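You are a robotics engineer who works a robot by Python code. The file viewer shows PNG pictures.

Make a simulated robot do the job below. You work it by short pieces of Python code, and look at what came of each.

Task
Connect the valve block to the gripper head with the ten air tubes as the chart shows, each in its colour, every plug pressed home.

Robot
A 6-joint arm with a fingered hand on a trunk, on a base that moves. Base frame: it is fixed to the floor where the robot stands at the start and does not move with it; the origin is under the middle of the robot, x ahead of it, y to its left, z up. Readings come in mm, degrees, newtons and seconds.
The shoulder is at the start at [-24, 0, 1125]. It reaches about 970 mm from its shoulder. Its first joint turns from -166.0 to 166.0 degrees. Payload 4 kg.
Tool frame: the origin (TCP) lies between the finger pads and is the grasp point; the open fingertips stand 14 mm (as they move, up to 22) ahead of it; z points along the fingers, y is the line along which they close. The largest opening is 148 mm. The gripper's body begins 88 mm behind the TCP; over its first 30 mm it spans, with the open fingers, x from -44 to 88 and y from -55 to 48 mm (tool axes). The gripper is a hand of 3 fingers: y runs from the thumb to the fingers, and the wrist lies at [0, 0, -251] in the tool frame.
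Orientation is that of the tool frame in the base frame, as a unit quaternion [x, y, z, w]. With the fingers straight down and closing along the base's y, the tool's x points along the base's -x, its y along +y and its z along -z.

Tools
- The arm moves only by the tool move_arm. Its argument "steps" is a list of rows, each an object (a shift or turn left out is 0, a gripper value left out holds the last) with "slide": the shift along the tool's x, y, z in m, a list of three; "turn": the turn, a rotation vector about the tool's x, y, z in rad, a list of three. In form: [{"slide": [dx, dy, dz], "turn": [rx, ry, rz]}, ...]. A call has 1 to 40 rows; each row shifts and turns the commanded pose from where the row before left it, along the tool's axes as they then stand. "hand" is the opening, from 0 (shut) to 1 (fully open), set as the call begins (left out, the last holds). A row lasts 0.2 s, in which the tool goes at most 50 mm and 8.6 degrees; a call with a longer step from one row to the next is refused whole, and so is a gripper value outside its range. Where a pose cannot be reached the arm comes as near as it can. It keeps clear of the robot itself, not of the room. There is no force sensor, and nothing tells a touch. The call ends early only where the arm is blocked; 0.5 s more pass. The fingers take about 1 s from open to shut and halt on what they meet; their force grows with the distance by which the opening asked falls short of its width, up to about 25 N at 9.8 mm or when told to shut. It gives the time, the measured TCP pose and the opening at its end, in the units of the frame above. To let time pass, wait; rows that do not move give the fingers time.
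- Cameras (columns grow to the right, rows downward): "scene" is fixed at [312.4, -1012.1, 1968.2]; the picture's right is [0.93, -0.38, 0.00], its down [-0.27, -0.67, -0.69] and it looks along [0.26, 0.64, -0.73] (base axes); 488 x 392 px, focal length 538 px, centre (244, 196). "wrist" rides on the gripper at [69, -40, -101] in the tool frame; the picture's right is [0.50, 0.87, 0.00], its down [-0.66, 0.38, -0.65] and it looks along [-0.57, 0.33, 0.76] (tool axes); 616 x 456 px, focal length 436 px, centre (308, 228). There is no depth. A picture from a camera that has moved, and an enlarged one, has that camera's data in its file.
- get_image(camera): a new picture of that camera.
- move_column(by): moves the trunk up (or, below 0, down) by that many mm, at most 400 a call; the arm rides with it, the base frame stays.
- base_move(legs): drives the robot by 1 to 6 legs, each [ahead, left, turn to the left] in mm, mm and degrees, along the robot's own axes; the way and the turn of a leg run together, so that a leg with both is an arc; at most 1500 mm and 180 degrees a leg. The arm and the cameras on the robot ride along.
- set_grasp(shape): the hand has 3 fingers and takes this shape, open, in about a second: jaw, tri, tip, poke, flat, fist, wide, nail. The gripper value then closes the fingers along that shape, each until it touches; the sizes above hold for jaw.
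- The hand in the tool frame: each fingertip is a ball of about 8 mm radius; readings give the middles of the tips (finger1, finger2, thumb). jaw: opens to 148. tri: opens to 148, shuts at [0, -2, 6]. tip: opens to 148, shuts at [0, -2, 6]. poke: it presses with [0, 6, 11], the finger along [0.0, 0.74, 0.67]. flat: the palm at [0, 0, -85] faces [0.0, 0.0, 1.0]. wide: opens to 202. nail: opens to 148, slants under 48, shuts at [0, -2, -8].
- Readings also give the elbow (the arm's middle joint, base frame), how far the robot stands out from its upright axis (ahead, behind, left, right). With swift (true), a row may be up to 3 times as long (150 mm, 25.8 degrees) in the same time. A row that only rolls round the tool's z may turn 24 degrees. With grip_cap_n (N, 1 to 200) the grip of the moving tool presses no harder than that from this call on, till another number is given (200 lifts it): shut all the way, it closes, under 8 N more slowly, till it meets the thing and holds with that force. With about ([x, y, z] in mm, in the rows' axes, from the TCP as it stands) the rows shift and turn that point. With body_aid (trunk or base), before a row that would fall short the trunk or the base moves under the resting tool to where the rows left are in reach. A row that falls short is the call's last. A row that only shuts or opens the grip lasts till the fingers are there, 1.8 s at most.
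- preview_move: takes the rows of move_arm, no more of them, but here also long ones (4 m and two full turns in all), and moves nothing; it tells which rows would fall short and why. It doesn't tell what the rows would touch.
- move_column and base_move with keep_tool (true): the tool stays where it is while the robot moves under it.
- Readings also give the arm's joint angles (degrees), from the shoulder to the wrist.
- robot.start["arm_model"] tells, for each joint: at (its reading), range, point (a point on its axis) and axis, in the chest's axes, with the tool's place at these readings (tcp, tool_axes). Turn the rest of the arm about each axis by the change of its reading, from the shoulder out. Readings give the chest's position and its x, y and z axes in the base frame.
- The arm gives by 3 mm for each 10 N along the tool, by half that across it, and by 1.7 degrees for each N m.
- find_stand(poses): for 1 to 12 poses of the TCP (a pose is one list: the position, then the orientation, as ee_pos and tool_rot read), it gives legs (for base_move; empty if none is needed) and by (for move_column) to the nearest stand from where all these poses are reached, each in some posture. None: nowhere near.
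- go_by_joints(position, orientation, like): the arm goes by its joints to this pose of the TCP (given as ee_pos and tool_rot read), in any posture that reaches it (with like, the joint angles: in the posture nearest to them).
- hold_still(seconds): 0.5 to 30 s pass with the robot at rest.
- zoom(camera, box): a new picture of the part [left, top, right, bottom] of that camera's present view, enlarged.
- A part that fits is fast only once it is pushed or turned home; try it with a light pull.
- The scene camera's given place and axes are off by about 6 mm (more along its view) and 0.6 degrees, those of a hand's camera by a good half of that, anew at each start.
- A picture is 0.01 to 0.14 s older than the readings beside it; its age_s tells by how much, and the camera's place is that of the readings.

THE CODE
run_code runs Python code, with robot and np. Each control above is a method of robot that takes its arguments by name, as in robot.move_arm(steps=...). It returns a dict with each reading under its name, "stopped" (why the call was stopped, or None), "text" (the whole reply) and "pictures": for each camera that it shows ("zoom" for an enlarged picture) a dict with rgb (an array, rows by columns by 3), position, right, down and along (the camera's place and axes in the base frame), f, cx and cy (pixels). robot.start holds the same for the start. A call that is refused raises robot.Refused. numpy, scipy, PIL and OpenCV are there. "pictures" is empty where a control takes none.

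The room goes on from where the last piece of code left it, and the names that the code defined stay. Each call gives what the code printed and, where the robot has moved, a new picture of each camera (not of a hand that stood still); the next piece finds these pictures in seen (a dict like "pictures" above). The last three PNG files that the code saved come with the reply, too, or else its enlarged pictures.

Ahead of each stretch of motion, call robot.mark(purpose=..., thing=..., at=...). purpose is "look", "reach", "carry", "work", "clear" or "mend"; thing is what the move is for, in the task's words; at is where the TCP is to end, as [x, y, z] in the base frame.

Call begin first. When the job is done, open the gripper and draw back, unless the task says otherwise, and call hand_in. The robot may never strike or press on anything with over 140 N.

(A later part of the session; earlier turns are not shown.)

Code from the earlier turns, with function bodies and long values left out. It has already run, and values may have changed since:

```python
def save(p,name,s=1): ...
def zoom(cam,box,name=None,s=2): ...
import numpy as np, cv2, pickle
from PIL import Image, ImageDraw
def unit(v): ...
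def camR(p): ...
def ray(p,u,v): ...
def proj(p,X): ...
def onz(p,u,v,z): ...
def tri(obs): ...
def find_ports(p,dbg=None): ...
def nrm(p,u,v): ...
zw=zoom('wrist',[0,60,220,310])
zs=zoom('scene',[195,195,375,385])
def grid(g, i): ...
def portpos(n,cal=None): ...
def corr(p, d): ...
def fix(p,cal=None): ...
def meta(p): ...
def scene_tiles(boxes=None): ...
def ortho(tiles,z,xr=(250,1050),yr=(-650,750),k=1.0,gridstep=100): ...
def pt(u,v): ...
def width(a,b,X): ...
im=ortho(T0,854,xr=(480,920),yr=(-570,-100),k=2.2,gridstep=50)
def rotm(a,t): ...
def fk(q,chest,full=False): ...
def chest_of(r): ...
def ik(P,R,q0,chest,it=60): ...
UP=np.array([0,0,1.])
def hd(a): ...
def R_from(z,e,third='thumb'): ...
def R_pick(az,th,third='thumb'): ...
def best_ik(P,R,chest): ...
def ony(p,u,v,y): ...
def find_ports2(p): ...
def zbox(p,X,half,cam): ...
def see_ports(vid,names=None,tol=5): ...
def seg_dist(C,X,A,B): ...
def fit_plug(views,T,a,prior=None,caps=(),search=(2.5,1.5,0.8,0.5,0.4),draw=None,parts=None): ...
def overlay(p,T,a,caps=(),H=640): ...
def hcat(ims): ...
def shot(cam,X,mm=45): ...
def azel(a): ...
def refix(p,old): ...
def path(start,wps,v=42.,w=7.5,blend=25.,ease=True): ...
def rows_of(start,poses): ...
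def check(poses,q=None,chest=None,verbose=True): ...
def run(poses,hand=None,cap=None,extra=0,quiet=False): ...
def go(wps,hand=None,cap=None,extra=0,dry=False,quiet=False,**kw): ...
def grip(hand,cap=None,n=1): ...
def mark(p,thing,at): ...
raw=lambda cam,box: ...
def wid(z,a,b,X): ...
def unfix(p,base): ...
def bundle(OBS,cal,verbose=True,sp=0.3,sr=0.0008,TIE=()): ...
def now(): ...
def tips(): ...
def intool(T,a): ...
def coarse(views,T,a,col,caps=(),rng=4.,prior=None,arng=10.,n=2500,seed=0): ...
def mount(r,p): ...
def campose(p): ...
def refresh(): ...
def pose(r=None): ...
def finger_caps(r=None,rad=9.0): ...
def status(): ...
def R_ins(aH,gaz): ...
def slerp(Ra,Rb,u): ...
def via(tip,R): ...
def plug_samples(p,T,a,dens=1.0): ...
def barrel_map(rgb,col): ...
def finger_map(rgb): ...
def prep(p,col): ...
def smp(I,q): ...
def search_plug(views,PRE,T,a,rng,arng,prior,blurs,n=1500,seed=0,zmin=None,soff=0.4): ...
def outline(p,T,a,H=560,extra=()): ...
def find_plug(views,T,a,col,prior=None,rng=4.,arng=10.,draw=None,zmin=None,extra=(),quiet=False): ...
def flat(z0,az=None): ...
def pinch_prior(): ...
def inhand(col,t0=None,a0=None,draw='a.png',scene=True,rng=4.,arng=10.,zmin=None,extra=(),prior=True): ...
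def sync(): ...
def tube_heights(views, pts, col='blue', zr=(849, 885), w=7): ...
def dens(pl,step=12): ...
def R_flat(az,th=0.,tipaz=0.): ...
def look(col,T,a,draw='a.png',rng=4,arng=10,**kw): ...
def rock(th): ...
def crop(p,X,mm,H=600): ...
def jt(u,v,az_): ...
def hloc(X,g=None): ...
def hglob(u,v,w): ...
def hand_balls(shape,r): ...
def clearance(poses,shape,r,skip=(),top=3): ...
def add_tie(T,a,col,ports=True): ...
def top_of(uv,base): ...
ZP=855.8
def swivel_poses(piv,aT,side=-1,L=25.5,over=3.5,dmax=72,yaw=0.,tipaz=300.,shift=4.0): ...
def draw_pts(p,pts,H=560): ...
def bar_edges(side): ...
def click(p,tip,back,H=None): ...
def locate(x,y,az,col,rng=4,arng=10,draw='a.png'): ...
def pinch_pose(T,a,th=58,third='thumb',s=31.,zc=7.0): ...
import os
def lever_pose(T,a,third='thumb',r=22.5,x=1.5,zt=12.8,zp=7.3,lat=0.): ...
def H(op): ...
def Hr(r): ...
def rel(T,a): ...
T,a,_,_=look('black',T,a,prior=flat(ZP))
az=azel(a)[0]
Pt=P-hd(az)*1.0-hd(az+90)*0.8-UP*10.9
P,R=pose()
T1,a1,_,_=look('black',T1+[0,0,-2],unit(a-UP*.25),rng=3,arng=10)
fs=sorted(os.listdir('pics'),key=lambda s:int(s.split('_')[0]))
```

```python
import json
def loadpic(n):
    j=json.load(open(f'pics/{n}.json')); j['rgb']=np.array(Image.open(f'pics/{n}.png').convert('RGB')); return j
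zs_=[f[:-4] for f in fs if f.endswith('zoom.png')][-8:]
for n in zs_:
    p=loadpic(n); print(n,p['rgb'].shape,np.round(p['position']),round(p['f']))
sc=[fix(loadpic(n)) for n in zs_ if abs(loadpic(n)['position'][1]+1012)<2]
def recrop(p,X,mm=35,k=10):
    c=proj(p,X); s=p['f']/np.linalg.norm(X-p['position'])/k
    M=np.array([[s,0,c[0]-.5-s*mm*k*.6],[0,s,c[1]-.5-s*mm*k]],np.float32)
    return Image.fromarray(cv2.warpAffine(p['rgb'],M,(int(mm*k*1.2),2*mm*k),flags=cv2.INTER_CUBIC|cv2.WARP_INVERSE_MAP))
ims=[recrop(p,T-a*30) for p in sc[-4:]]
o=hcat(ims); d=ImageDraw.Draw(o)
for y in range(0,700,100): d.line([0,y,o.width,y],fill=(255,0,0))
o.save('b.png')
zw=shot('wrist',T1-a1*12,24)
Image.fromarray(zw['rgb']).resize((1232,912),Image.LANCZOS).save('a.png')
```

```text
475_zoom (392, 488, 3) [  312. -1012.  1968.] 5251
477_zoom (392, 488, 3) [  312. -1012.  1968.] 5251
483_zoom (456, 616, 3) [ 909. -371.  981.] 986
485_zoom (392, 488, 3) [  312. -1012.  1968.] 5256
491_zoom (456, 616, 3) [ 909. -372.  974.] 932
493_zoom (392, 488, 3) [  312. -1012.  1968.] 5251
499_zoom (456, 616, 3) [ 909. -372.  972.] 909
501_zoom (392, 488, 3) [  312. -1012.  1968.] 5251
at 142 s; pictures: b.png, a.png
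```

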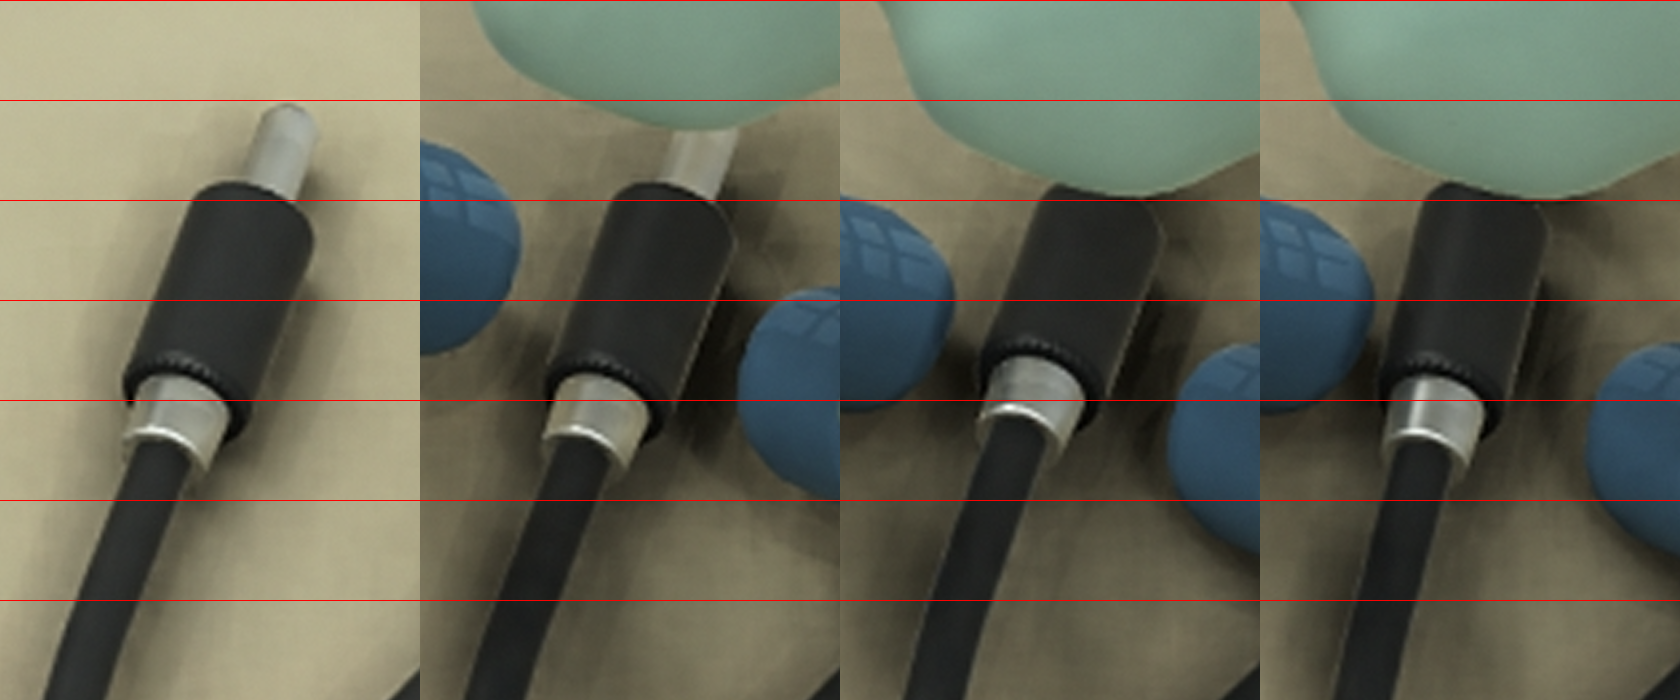

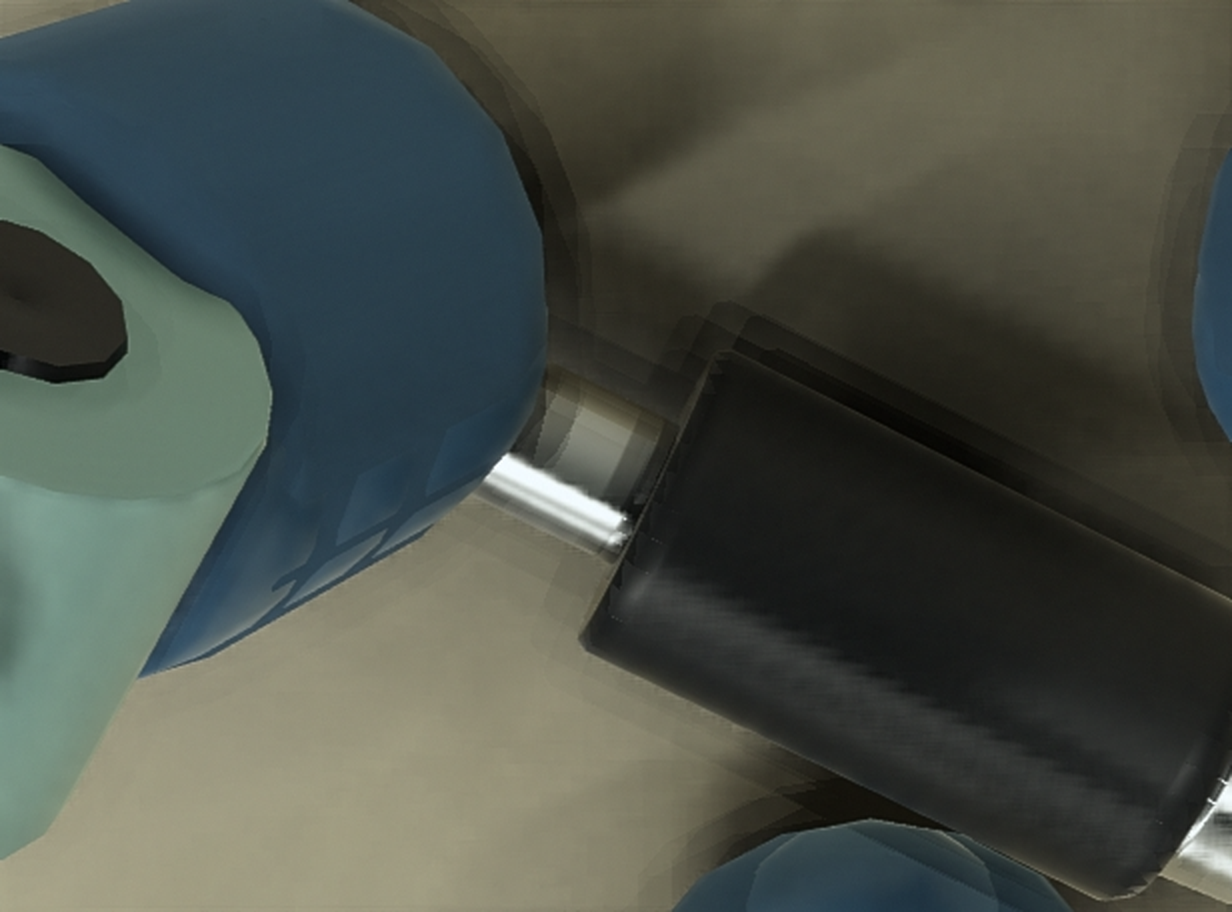

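```python
fs=sorted(os.listdir('pics'),key=lambda s:int(s.split('_')[0]))
ws=[f[:-4] for f in fs if f.endswith('wrist.png') and int(f.split('_')[0])>=478]
W_={n:loadpic(n) for n in ws}
for n,p in W_.items(): print(n,np.round(p['position'],2),{k:v for k,v in p.items() if k in('age_s','time')})
def shift(A,B,box):
    x0,y0,x1,y1=box; a_=cv2.cvtColor(A,cv2.COLOR_RGB2GRAY).astype(np.float32); b_=cv2.cvtColor(B,cv2.COLOR_RGB2GRAY).astype(np.float32)
    t=cv2.resize(a_[y0:y1,x0:x1],None,fx=4,fy=4,interpolation=cv2.INTER_CUBIC); m=14
    X0,Y0=max(x0-m,0),max(y0-m,0)
    s=cv2.resize(b_[Y0:y1+m,X0:x1+m],None,fx=4,fy=4,interpolation=cv2.INTER_CUBIC); r=cv2.matchTemplate(s,t,cv2.TM_CCOEFF_NORMED); j=np.unravel_index(r.argmax(),r.shape)
    return (j[1]/4+X0-x0,j[0]/4+Y0-y0)
B={'thM':(30,160,105,205),'thD':(188,138,225,165),'f1M':(520,165,575,205),'f1D':(420,118,452,145),'f2D':(282,280,340,325),'f2M':(280,385,345,430),'twin':(380,20,440,85),'tube':(130,335,260,410)}
for n in ws[1:]: print(n,{k:shift(W_[ws[0]]['rgb'],W_[n]['rgb'],b) for k,b in B.items()})
```

```text
478_wrist [ 806.   111.1 1049. ] {'age_s': 0.097}
481_wrist [ 908.7 -370.7  981.1] {'age_s': 0.092}
482_wrist [ 908.7 -370.7  981.1] {'age_s': 0.092}
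486_wrist [ 908.7 -370.7  981.1] {'age_s': 0.092}
487_wrist [ 908.7 -370.7  981.1] {'age_s': 0.092}
489_wrist [ 908.7 -371.7  973.6] {'age_s': 0.091}
490_wrist [ 908.7 -371.7  973.6] {'age_s': 0.091}
494_wrist [ 908.7 -371.7  973.6] {'age_s': 0.091}
495_wrist [ 908.7 -371.7  973.6] {'age_s': 0.091}
497_wrist [ 908.4 -372.   971.9] {'age_s': 0.107}
498_wrist [ 908.6 -371.8  972. ] {'age_s': 0.102}
502_wrist [ 908.7 -371.6  972. ] {'age_s': 0.095}
503_wrist [ 908.7 -371.6  972. ] {'age_s': 0.095}
481_wrist {'thM': (np.float64(-14.0), np.float64(-4.0)), 'thD': (np.float64(-14.0), np.float64(-7.75)), 'f1M': (np.float64(14.0), np.float64(-5.0)), 'f1D': (np.float64(9.0), np.float64(-3.25)), 'f2D': (np.float64(5.0), np.float64(13.0)), 'f2M': (np.float64(-1.25), np.float64(11.5)), 'twin': (np.float64(-10.0), np.float64(1.25)), 'tube': (np.float64(-14.0), np.float64(14.0))}
482_wrist {'thM': (np.float64(-14.0), np.float64(-4.0)), 'thD': (np.float64(-14.0), np.float64(-7.75)), 'f1M': (np.float64(14.0), np.float64(-5.25)), 'f1D': (np.float64(9.0), np.float64(-3.25)), 'f2D': (np.float64(5.25), np.float64(13.0)), 'f2M': (np.float64(-1.25), np.float64(11.5)), 'twin': (np.float64(-10.0), np.float64(1.25)), 'tube': (np.float64(-14.0), np.float64(14.0))}
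486_wrist {'thM': (np.float64(-14.0), np.float64(-4.0)), 'thD': (np.float64(-14.0), np.float64(-7.75)), 'f1M': (np.float64(14.0), np.float64(-5.25)), 'f1D': (np.float64(9.0), np.float64(-3.25)), 'f2D': (np.float64(5.25), np.float64(13.0)), 'f2M': (np.float64(-1.25), np.float64(11.5)), 'twin': (np.float64(-10.0), np.float64(1.25)), 'tube': (np.float64(-14.0), np.float64(14.0))}
487_wrist {'thM': (np.float64(-14.0), np.float64(-4.0)), 'thD': (np.float64(-14.0), np.float64(-7.75)), 'f1M': (np.float64(14.0), np.float64(-5.0)), 'f1D': (np.float64(9.0), np.float64(-3.25)), 'f2D': (np.float64(5.25), np.float64(13.0)), 'f2M': (np.float64(-1.25), np.float64(11.5)), 'twin': (np.float64(-10.0), np.float64(1.25)), 'tube': (np.float64(-14.0), np.float64(14.0))}
489_wrist {'thM': (np.float64(-14.0), np.float64(-4.25)), 'thD': (np.float64(-14.0), np.float64(-7.75)), 'f1M': (np.float64(14.0), np.float64(-5.5)), 'f1D': (np.float64(8.5), np.float64(-3.0)), 'f2D': (np.float64(5.25), np.float64(13.25)), 'f2M': (np.float64(-0.5), np.float64(11.75)), 'twin': (np.float64(-12.25), np.float64(14.0)), 'tube': (np.float64(14.0), np.float64(11.5))}
490_wrist {'thM': (np.float64(-14.0), np.float64(-4.25)), 'thD': (np.float64(-14.0), np.float64(-7.75)), 'f1M': (np.float64(14.0), np.float64(-5.25)), 'f1D': (np.float64(8.5), np.float64(-3.0)), 'f2D': (np.float64(5.25), np.float64(13.25)), 'f2M': (np.float64(-0.5), np.float64(11.75)), 'twin': (np.float64(-12.25), np.float64(14.0)), 'tube': (np.float64(14.0), np.float64(11.5))}
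494_wrist {'thM': (np.float64(-14.0), np.float64(-4.25)), 'thD': (np.float64(-14.0), np.float64(-7.75)), 'f1M': (np.float64(14.0), np.float64(-5.5)), 'f1D': (np.float64(8.5), np.float64(-3.0)), 'f2D': (np.float64(5.25), np.float64(13.25)), 'f2M': (np.float64(-0.5), np.float64(11.75)), 'twin': (np.float64(-12.25), np.float64(14.0)), 'tube': (np.float64(14.0), np.float64(11.5))}
495_wrist {'thM': (np.float64(-14.0), np.float64(-4.25)), 'thD': (np.float64(-14.0), np.float64(-7.75)), 'f1M': (np.float64(14.0), np.float64(-5.5)), 'f1D': (np.float64(8.5), np.float64(-3.0)), 'f2D': (np.float64(5.25), np.float64(13.25)), 'f2M': (np.float64(-0.5), np.float64(11.75)), 'twin': (np.float64(-12.25), np.float64(14.0)), 'tube': (np.float64(14.0), np.float64(11.5))}
497_wrist {'thM': (np.float64(-14.0), np.float64(-5.25)), 'thD': (np.float64(-14.0), np.float64(-6.75)), 'f1M': (np.float64(14.0), np.float64(-6.5)), 'f1D': (np.float64(7.0), np.float64(-4.25)), 'f2D': (np.float64(3.75), np.float64(13.5)), 'f2M': (np.float64(-1.5), np.float64(12.0)), 'twin': (np.float64(-14.0), np.float64(13.0)), 'tube': (np.float64(14.0), np.float64(12.75))}
498_wrist {'thM': (np.float64(-14.0), np.float64(-4.25)), 'thD': (np.float64(-14.0), np.float64(-3.25)), 'f1M': (np.float64(14.0), np.float64(-6.25)), 'f1D': (np.float64(8.25), np.float64(-4.25)), 'f2D': (np.float64(4.75), np.float64(13.0)), 'f2M': (np.float64(0.5), np.float64(11.5)), 'twin': (np.float64(-12.5), np.float64(12.75)), 'tube': (np.float64(14.0), np.float64(12.5))}
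502_wrist {'thM': (np.float64(-14.0), np.float64(-6.25)), 'thD': (np.float64(-14.0), np.float64(-7.0)), 'f1M': (np.float64(14.0), np.float64(-6.0)), 'f1D': (np.float64(9.0), np.float64(-3.75)), 'f2D': (np.float64(4.75), np.float64(13.5)), 'f2M': (np.float64(-0.5), np.float64(12.0)), 'twin': (np.float64(-11.75), np.float64(13.5)), 'tube': (np.float64(14.0), np.float64(12.5))}
503_wrist {'thM': (np.float64(-14.0), np.float64(-6.25)), 'thD': (np.float64(-14.0), np.float64(-7.0)), 'f1M': (np.float64(14.0), np.float64(-6.0)), 'f1D': (np.float64(9.0), np.float64(-3.75)), 'f2D': (np.float64(5.0), np.float64(13.5)), 'f2M': (np.float64(-0.5), np.float64(12.0)), 'twin': (np.float64(-11.75), np.float64(13.5)), 'tube': (np.float64(14.0), np.float64(12.5))}
at 142 s; pictures: none, as the robot has not moved
```

```python
for n in ['489_wrist','494_wrist','497_wrist','498_wrist','502_wrist']: print(n,{k:tuple(float(x) for x in shift(W_['481_wrist']['rgb'],W_[n]['rgb'],b)) for k,b in B.items()})
ims=[Image.fromarray(W_[n]['rgb'][100:290,0:440]).resize((880,380),Image.LANCZOS) for n in ['481_wrist','489_wrist','497_wrist','498_wrist','502_wrist']]
o=Image.new('RGB',(1760,1140))
for i,m in enumerate(ims): o.paste(m,((i//3)*880,(i%3)*380))
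o.save('a.png')
```

```text
489_wrist {'thM': (-1.0, -0.25), 'thD': (-1.0, -0.5), 'f1M': (0.0, 0.0), 'f1D': (-0.5, 0.25), 'f2D': (-0.25, 0.25), 'f2M': (0.0, 0.0), 'twin': (-2.25, 13.0), 'tube': (-14.0, 14.0)}
494_wrist {'thM': (-1.0, -0.25), 'thD': (-1.0, -0.5), 'f1M': (0.0, 0.0), 'f1D': (-0.5, 0.25), 'f2D': (-0.25, 0.25), 'f2M': (0.0, 0.0), 'twin': (-2.25, 13.0), 'tube': (-14.0, 14.0)}
497_wrist {'thM': (-5.75, -1.0), 'thD': (-2.0, 0.5), 'f1M': (1.0, -1.75), 'f1D': (-2.0, -1.0), 'f2D': (-1.75, 0.25), 'f2M': (-1.0, 0.25), 'twin': (-4.25, 11.25), 'tube': (-14.0, 14.0)}
498_wrist {'thM': (1.0, 0.25), 'thD': (0.75, 0.25), 'f1M': (1.5, -1.5), 'f1D': (-1.0, -1.0), 'f2D': (-1.0, 0.0), 'f2M': (-0.5, 0.0), 'twin': (-2.75, 11.0), 'tube': (-14.0, 14.0)}
502_wrist {'thM': (-9.0, -1.75), 'thD': (-4.0, 0.0), 'f1M': (2.0, -1.25), 'f1D': (-0.25, -0.5), 'f2D': (-0.5, 0.25), 'f2M': (0.0, 0.25), 'twin': (-1.75, 12.0), 'tube': (-14.0, 14.0)}
at 142 s; pictures: a.png
```

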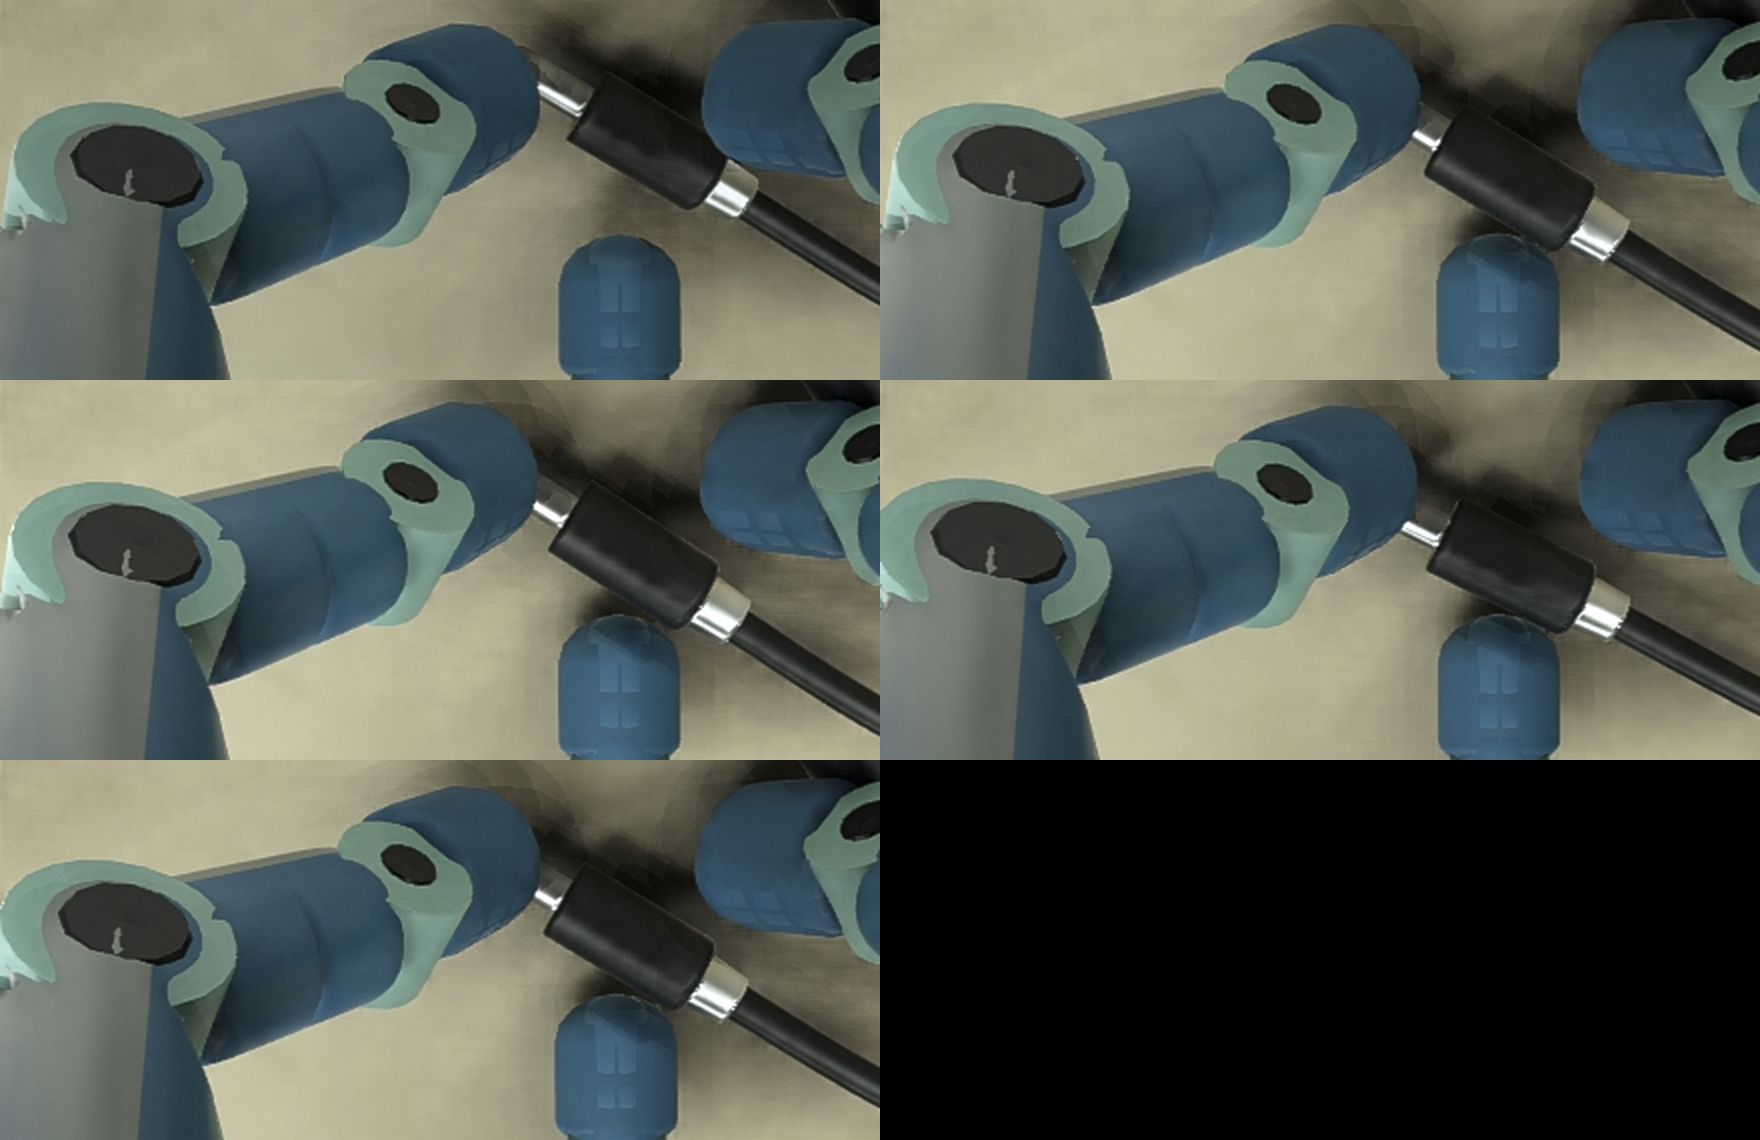

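```python
sync()
T1,a1,_,_=look('black',T+[0,0,-2],unit(a-UP*.15),rng=3,arng=10)
rel(T1,a1)
zs=shot('scene',T-a*25,45); o=hcat([recrop(sc[0],T-a*30),recrop(sc[-2],T-a*30),recrop(zs,T-a*30)]); d=ImageDraw.Draw(o)
for y in range(0,700,100): d.line([0,y,o.width,y],fill=(255,0,0))
o.save('b.png')
print(robot.get_image(camera='wrist')['text'])
```

```text
plug [ 857.06 -320.14  857.31] (49.5, -1.0) scores [1.24 1.14 1.12] spread [0.01 0.04] off [-0.53  0.3 ]
tool: tip [ -3.93 -21.81  12.04] dir [-0.07 -0.98  0.18] phi 79.7 az -94.1
   f1 s 34.5 off [20.19 -1.71 -1.39] 20.3
   f2 s 31.1 off [-17.57   1.03  -1.3 ] 17.6
   th s 0.1 off [ 3.72 -1.62 -7.42] 8.5
f1: s 34.5 lat -20.2 up 1.7 z 10.4 | f2: s 31.1 lat 17.6 up 1.1 z 9.7 | th: s 0.1 lat -3.7 up 7.6 z 15.7 r [21.3 21.6 23.3] tz [4.5 5.2 4.6]
taken
at 142 s; pictures: a.png, b.png
```

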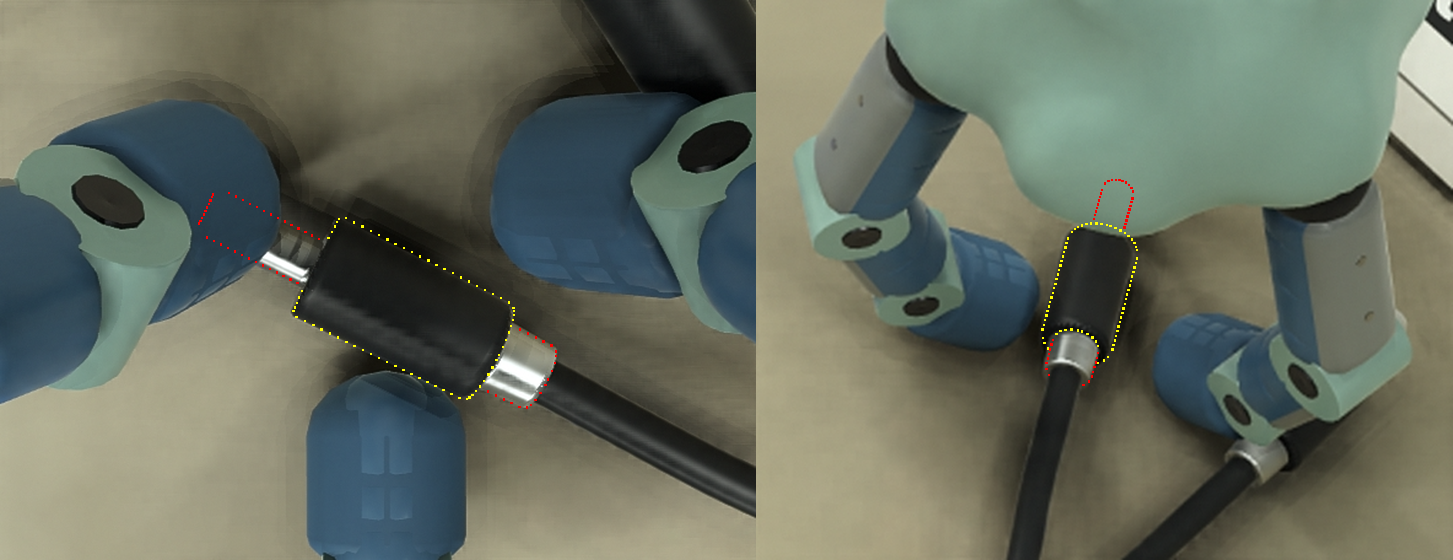

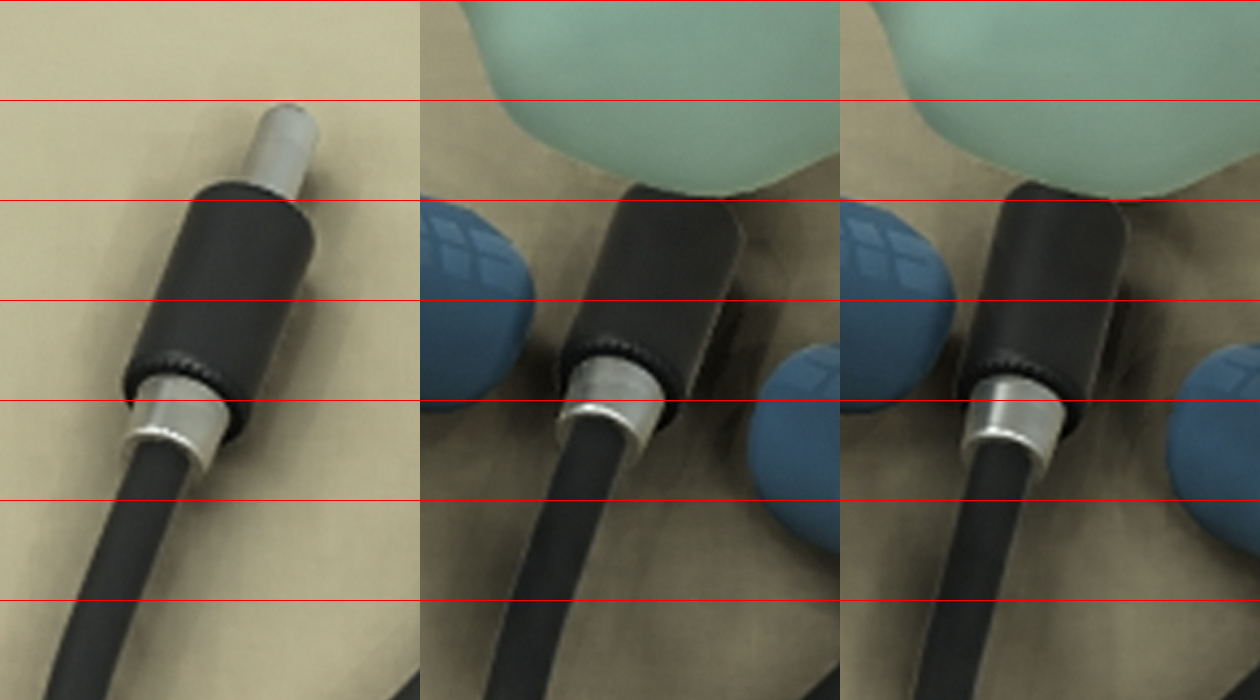

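```python
ims=[]
for i in range(6):
    if i==3: r=robot.hold_still(seconds=0.5); print(r['time'],r['fingertips'],r['grip_width'],r['ee_pos'])
    p=robot.get_image(camera='wrist')['pictures']['wrist']
    print({k:tuple(float(x) for x in shift(W_['481_wrist']['rgb'],p['rgb'],b)) for k,b in B.items() if k!='tube'},np.round(p['position'],1))
    ims.append(Image.fromarray(p['rgb'][100:290,0:440]).resize((880,380),Image.LANCZOS))
o=Image.new('RGB',(1760,1140))
for i,m in enumerate(ims): o.paste(m,((i//3)*880,(i%3)*380))
o.save('a.png')
```

```text
{'thM': (-9.0, -1.75), 'thD': (-4.0, 0.0), 'f1M': (2.0, -1.25), 'f1D': (-0.25, -0.5), 'f2D': (-0.5, 0.25), 'f2M': (0.0, 0.25), 'twin': (-1.75, 11.75)} [ 908.7 -371.6  972. ]
{'thM': (-9.0, -1.75), 'thD': (-4.0, 0.0), 'f1M': (2.0, -1.25), 'f1D': (-0.25, -0.5), 'f2D': (-0.5, 0.25), 'f2M': (0.0, 0.25), 'twin': (-1.75, 11.75)} [ 908.7 -371.6  972. ]
{'thM': (-9.0, -1.75), 'thD': (-4.0, 0.0), 'f1M': (2.0, -1.25), 'f1D': (-0.25, -0.5), 'f2D': (-0.5, 0.25), 'f2M': (0.0, 0.25), 'twin': (-1.75, 12.0)} [ 908.7 -371.6  972. ]
142.9 [[18.8, 11.6, 6.2], [-19.8, 11.4, 6.5], [-0.1, -22.9, 5.4]] 29.8 [844.8, -339.6, 867.2]
{'thM': (-9.0, -1.75), 'thD': (-4.5, -0.5), 'f1M': (-2.0, 0.0), 'f1D': (-1.75, 0.0), 'f2D': (0.0, -0.75), 'f2M': (0.0, -0.75), 'twin': (-0.75, 13.0)} [ 908.6 -372.8  972.1]
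{'thM': (-9.0, -1.75), 'thD': (-4.5, -0.5), 'f1M': (-2.0, 0.0), 'f1D': (-1.75, 0.0), 'f2D': (0.0, -0.75), 'f2M': (0.0, -0.75), 'twin': (-0.75, 13.0)} [ 908.6 -372.8  972.1]
{'thM': (-9.0, -1.75), 'thD': (-4.5, -0.5), 'f1M': (-2.0, 0.0), 'f1D': (-1.75, 0.0), 'f2D': (0.0, -0.75), 'f2M': (0.0, -0.75), 'twin': (-0.75, 13.0)} [ 908.6 -372.8  972.1]
at 143 s; pictures: scene, wrist, a.png
```

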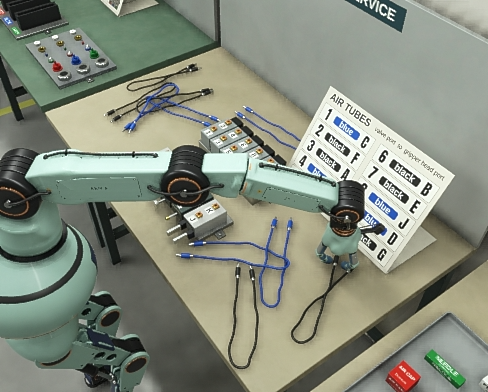

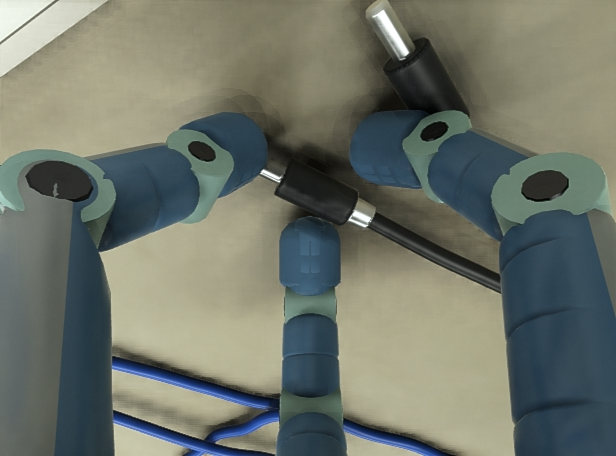

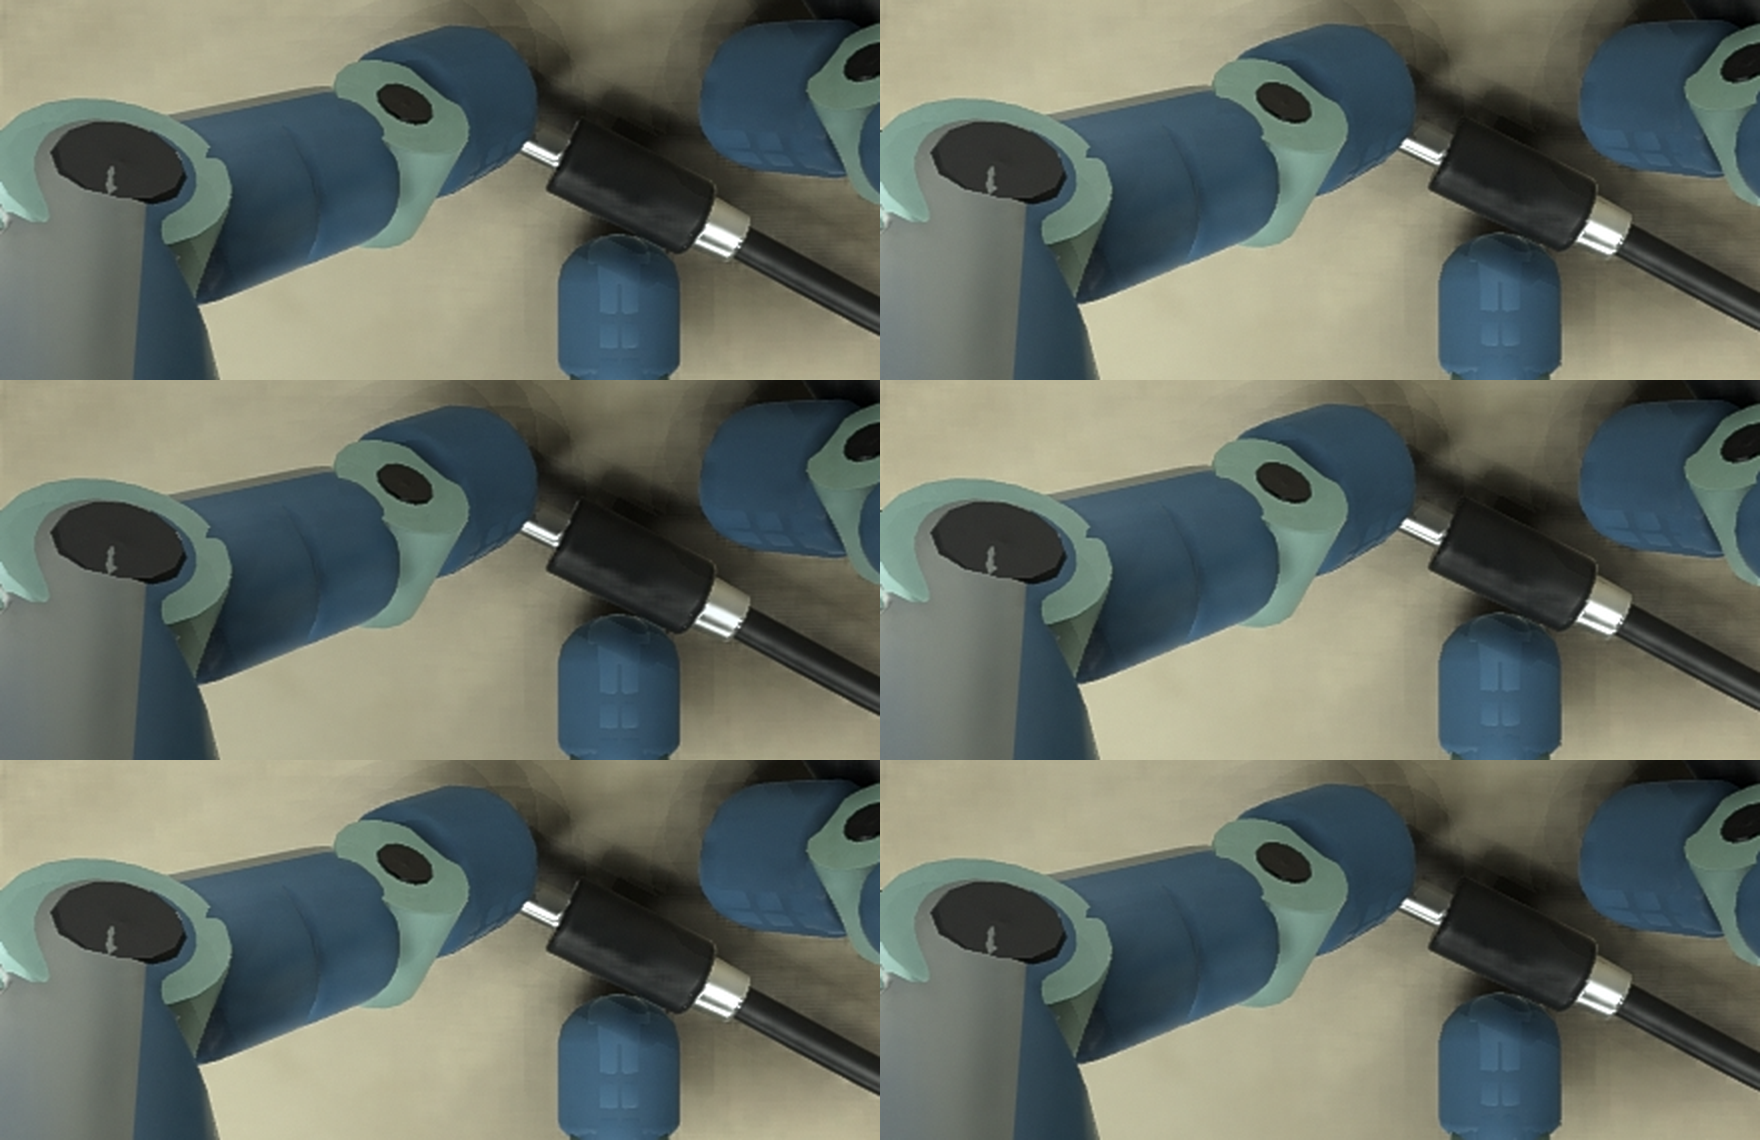

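```python
sync()
T,a,_,_=look('black',T1,a1,prior=lambda t,a:[a[2]/.01],draw=None); rel(T,a)
dz=T[2]-ZP; print('reading bias',dz)
Pg,Rg=lever_pose(T,a,'thumb',r=20,x=3.5,zt=11.0,zp=8.4)
P,R=pose()
mark('reach','black air tube plug',Pg)
go([(P+UP*7,R,12),(Pg+UP*(dz+6+3),Rg,12)],hand=Hr(20),extra=1)
T,a,_,_=look('black',T,a,prior=lambda t,a:[a[2]/.01]); rel(T,a)
```

```text
plug [ 856.85 -321.63  857.16] (49.5, -0.3) scores [-0.62 -0.71 -0.87] spread [0.05 0.07] off [-0.95 -0.91]
tool: tip [ -3.83 -21.58  12.24] dir [-0.07 -0.98  0.17] phi 80.4 az -94.1
   f1 s 34.2 off [20.13 -1.78 -2.04] 20.3
   f2 s 30.9 off [-17.64   0.93  -1.9 ] 17.8
   th s -0.2 off [ 3.64 -1.56 -7.67] 8.6
f1: s 34.2 lat -20.2 up 2.4 z 10.5 | f2: s 30.9 lat 17.7 up 1.7 z 9.8 | th: s -0.2 lat -3.6 up 7.8 z 15.8 r [21.3 21.6 23.3] tz [4.5 5.2 4.6]
reading bias 1.3578695237264355
rows 2 ik err 0.04 end [ 38.  73.   0.  23.  10.  77. 104.] min [ 38.  70.   0.  23.  10.  72. 104.] max [ 39.  73.   0.  30.  14.  77. 105.] step 7.0
t 144.0 P [ 843.1  -339.07  869.93] dP [ 1.8   0.77 -4.87] dR [0.6  0.07 0.  ] w 23.4 tips [[17.3, 10.7, 5.6], [-16.8, 10.4, 6.0], [-0.5, -19.8, 5.1]] q [ 38.  77.   0.  16.  10.  80. 105.]
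plug [ 860.59 -321.41  855.15] (47.8, -1.6) scores [4.5  4.47 4.43] spread [0.06 0.05] off [-0.97 -0.71]
tool: tip [  1.95 -23.29  17.02] dir [ 0.03 -0.99  0.12] phi 83.1 az -88.3
   f1 s 34.6 off [16.39 -0.39 -7.25] 17.9
   f2 s 35.3 off [-17.69  -1.36  -6.77] 19.0
   th s 5.0 off [ -2.3   -1.44 -11.32] 11.6
f1: s 34.6 lat -16.4 up 7.1 z 14.0 | f2: s 35.3 lat 17.7 up 7.0 z 13.9 | th: s 5.0 lat 2.2 up 11.4 z 17.5 r [20.3 19.8 19.8] tz [5.6 6.  5.1]
at 144 s; pictures: scene, wrist, a.png
```

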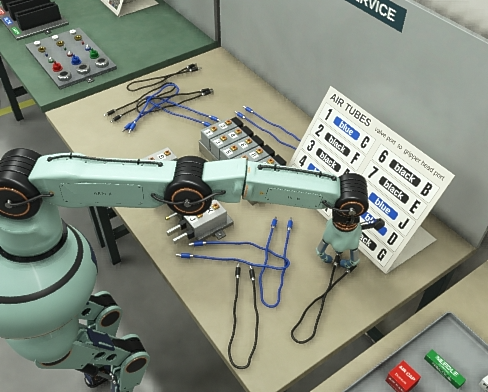

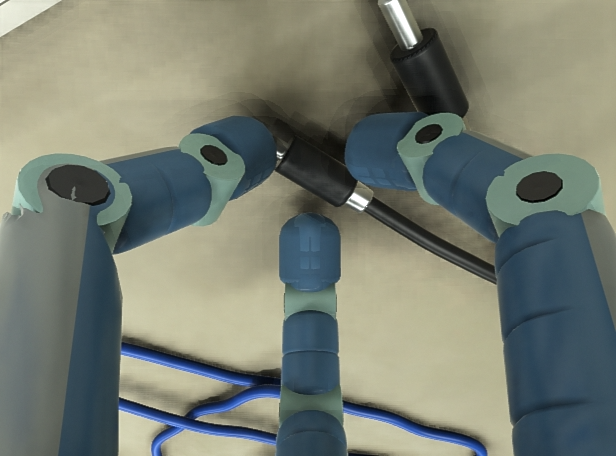

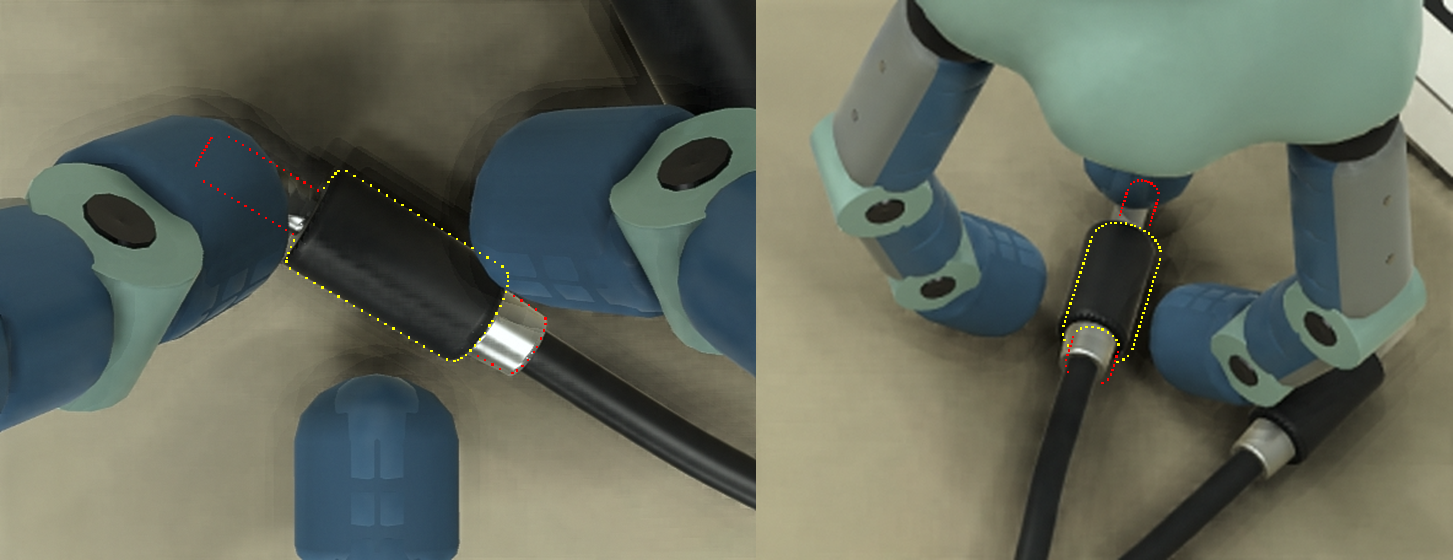

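```python
src='''
def wlook(col,T,a,fixdir=True,draw='a.png',rng=3,arng=4,zs=1.5,z0=None,extra=(),zmin=None):
    """plug relative to the hand from the wrist picture alone"""
    v=shot('wrist',T-a*22,32); a0=a.copy(); z0=(T-a*22)[2] if z0 is None else z0
    def pr(t,aa):
        o=[(t[2]-22*aa[2]-z0)/zs]
        if fixdir: o+=list((aa.T-a0).T/.006)
        return o
    return find_plug([v],T,a,col,prior=pr,rng=rng,arng=arng,draw=draw,extra=extra,zmin=zmin)
'''
open('lib16.py','w').write(src); exec(src)
Ts,as_=locate(T[0],T[1],47,'black',draw='b.png')
Tw,aw=wlook('black',Ts,as_); rel(Tw,aw)
Tw2,aw2=wlook('black',Ts,as_,fixdir=False,zs=5,draw='c.png'); rel(Tw2,aw2)
```

```text
plug [ 859.99 -320.28  854.92] (48.1, -2.3) scores [14.2  14.14 14.14] spread [0.04 0.04] off [0. 0.]
plug [ 862.02 -321.73  857.34] (47.3, -0.5) scores [-3.08 -3.1  -3.14] spread [0.02 0.04] off [-0. -0.]
f1: s 35.1 lat -15.5 up 5.6 z 14.0 | f2: s 36.1 lat 18.6 up 5.4 z 13.9 | th: s 5.5 lat 3.5 up 9.3 z 17.5 r [20.3 19.8 19.8] tz [5.6 6.  5.1]
plug [ 862.37 -321.86  857.24] (47.1, -1.8) scores [6.97 6.97 6.96] spread [0.07 0.05] off [ 0. -0.]
f1: s 35.3 lat -15.3 up 4.9 z 14.0 | f2: s 36.4 lat 18.8 up 4.7 z 13.9 | th: s 5.9 lat 3.8 up 9.3 z 17.5 r [20.3 19.8 19.8] tz [5.6 6.  5.1]
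at 144 s; pictures: b.png, a.png, c.png
```

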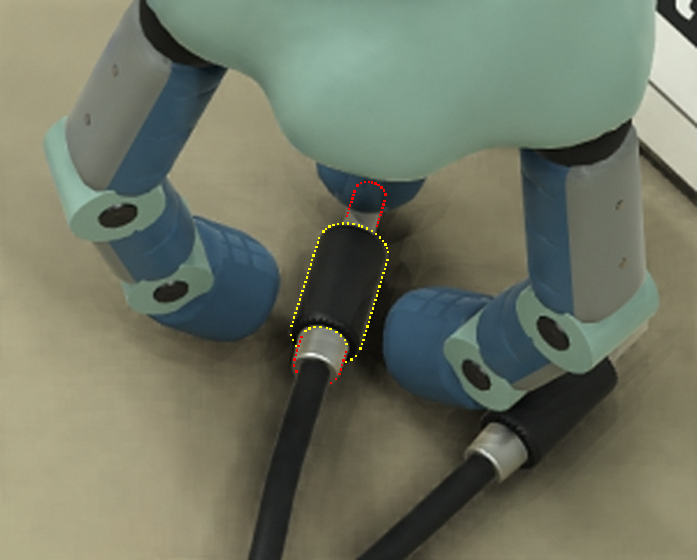

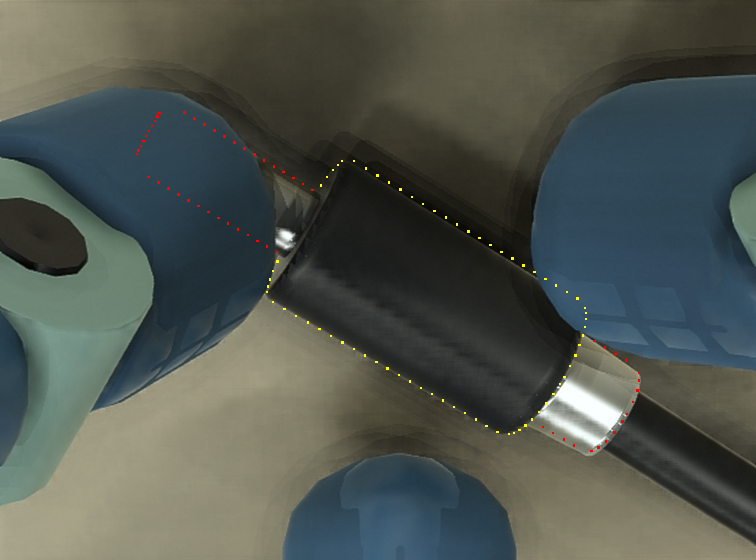

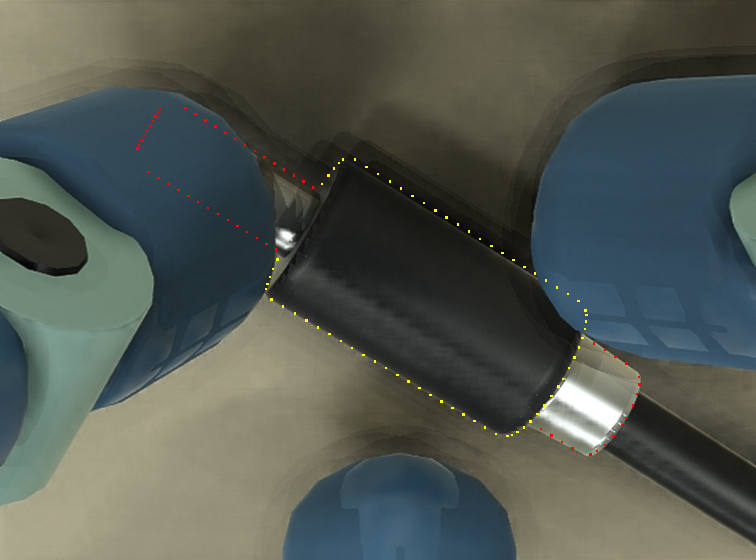

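```python
def drawballs(p,balls,k=2,extra=()):
    im=Image.fromarray(p['rgb']).resize((p['rgb'].shape[1]*k,p['rgb'].shape[0]*k),Image.LANCZOS); d=ImageDraw.Draw(im)
    for X,r,c in balls:
        v=unit(X-p['position']); e1=unit(np.cross(v,UP)); e2=np.cross(v,e1); t=np.linspace(0,2*np.pi,61)[:,None]
        for q in proj(p,X+r*(np.cos(t)*e1+np.sin(t)*e2))*k: d.rectangle([q[0]-1,q[1]-1,q[0]+1,q[1]+1],fill=c)
        q=proj(p,X)*k; d.line([q[0]-5,q[1],q[0]+5,q[1]],fill=c); d.line([q[0],q[1]-5,q[0],q[1]+5],fill=c)
    return im
P,R=pose(); nom=[hd(z_)*19.9+[0,0,5.8] for z_ in (30,150,270)]
balls=[(P+R@t,8,(255,0,0)) for t in nom]+[(P+R@(t+unit(t*[1,1,0])*2.2-[0,0,1.5]),10.3,(255,255,0)) for t in nom]
pl=[(Ts-as_*s_,.1,(0,255,0)) for s_ in (0,14,38,45)]+[(Ts-as_*4+UP*h_,.1,(0,255,255)) for h_ in(0,11)]
drawballs(shot('wrist',P+R@[0,0,6],42),balls+pl).save('a.png')
drawballs(shot('scene',P+R@[0,0,6],40),balls+pl,3).save('b.png')
```

```text
at 144 s; pictures: a.png, b.png
```

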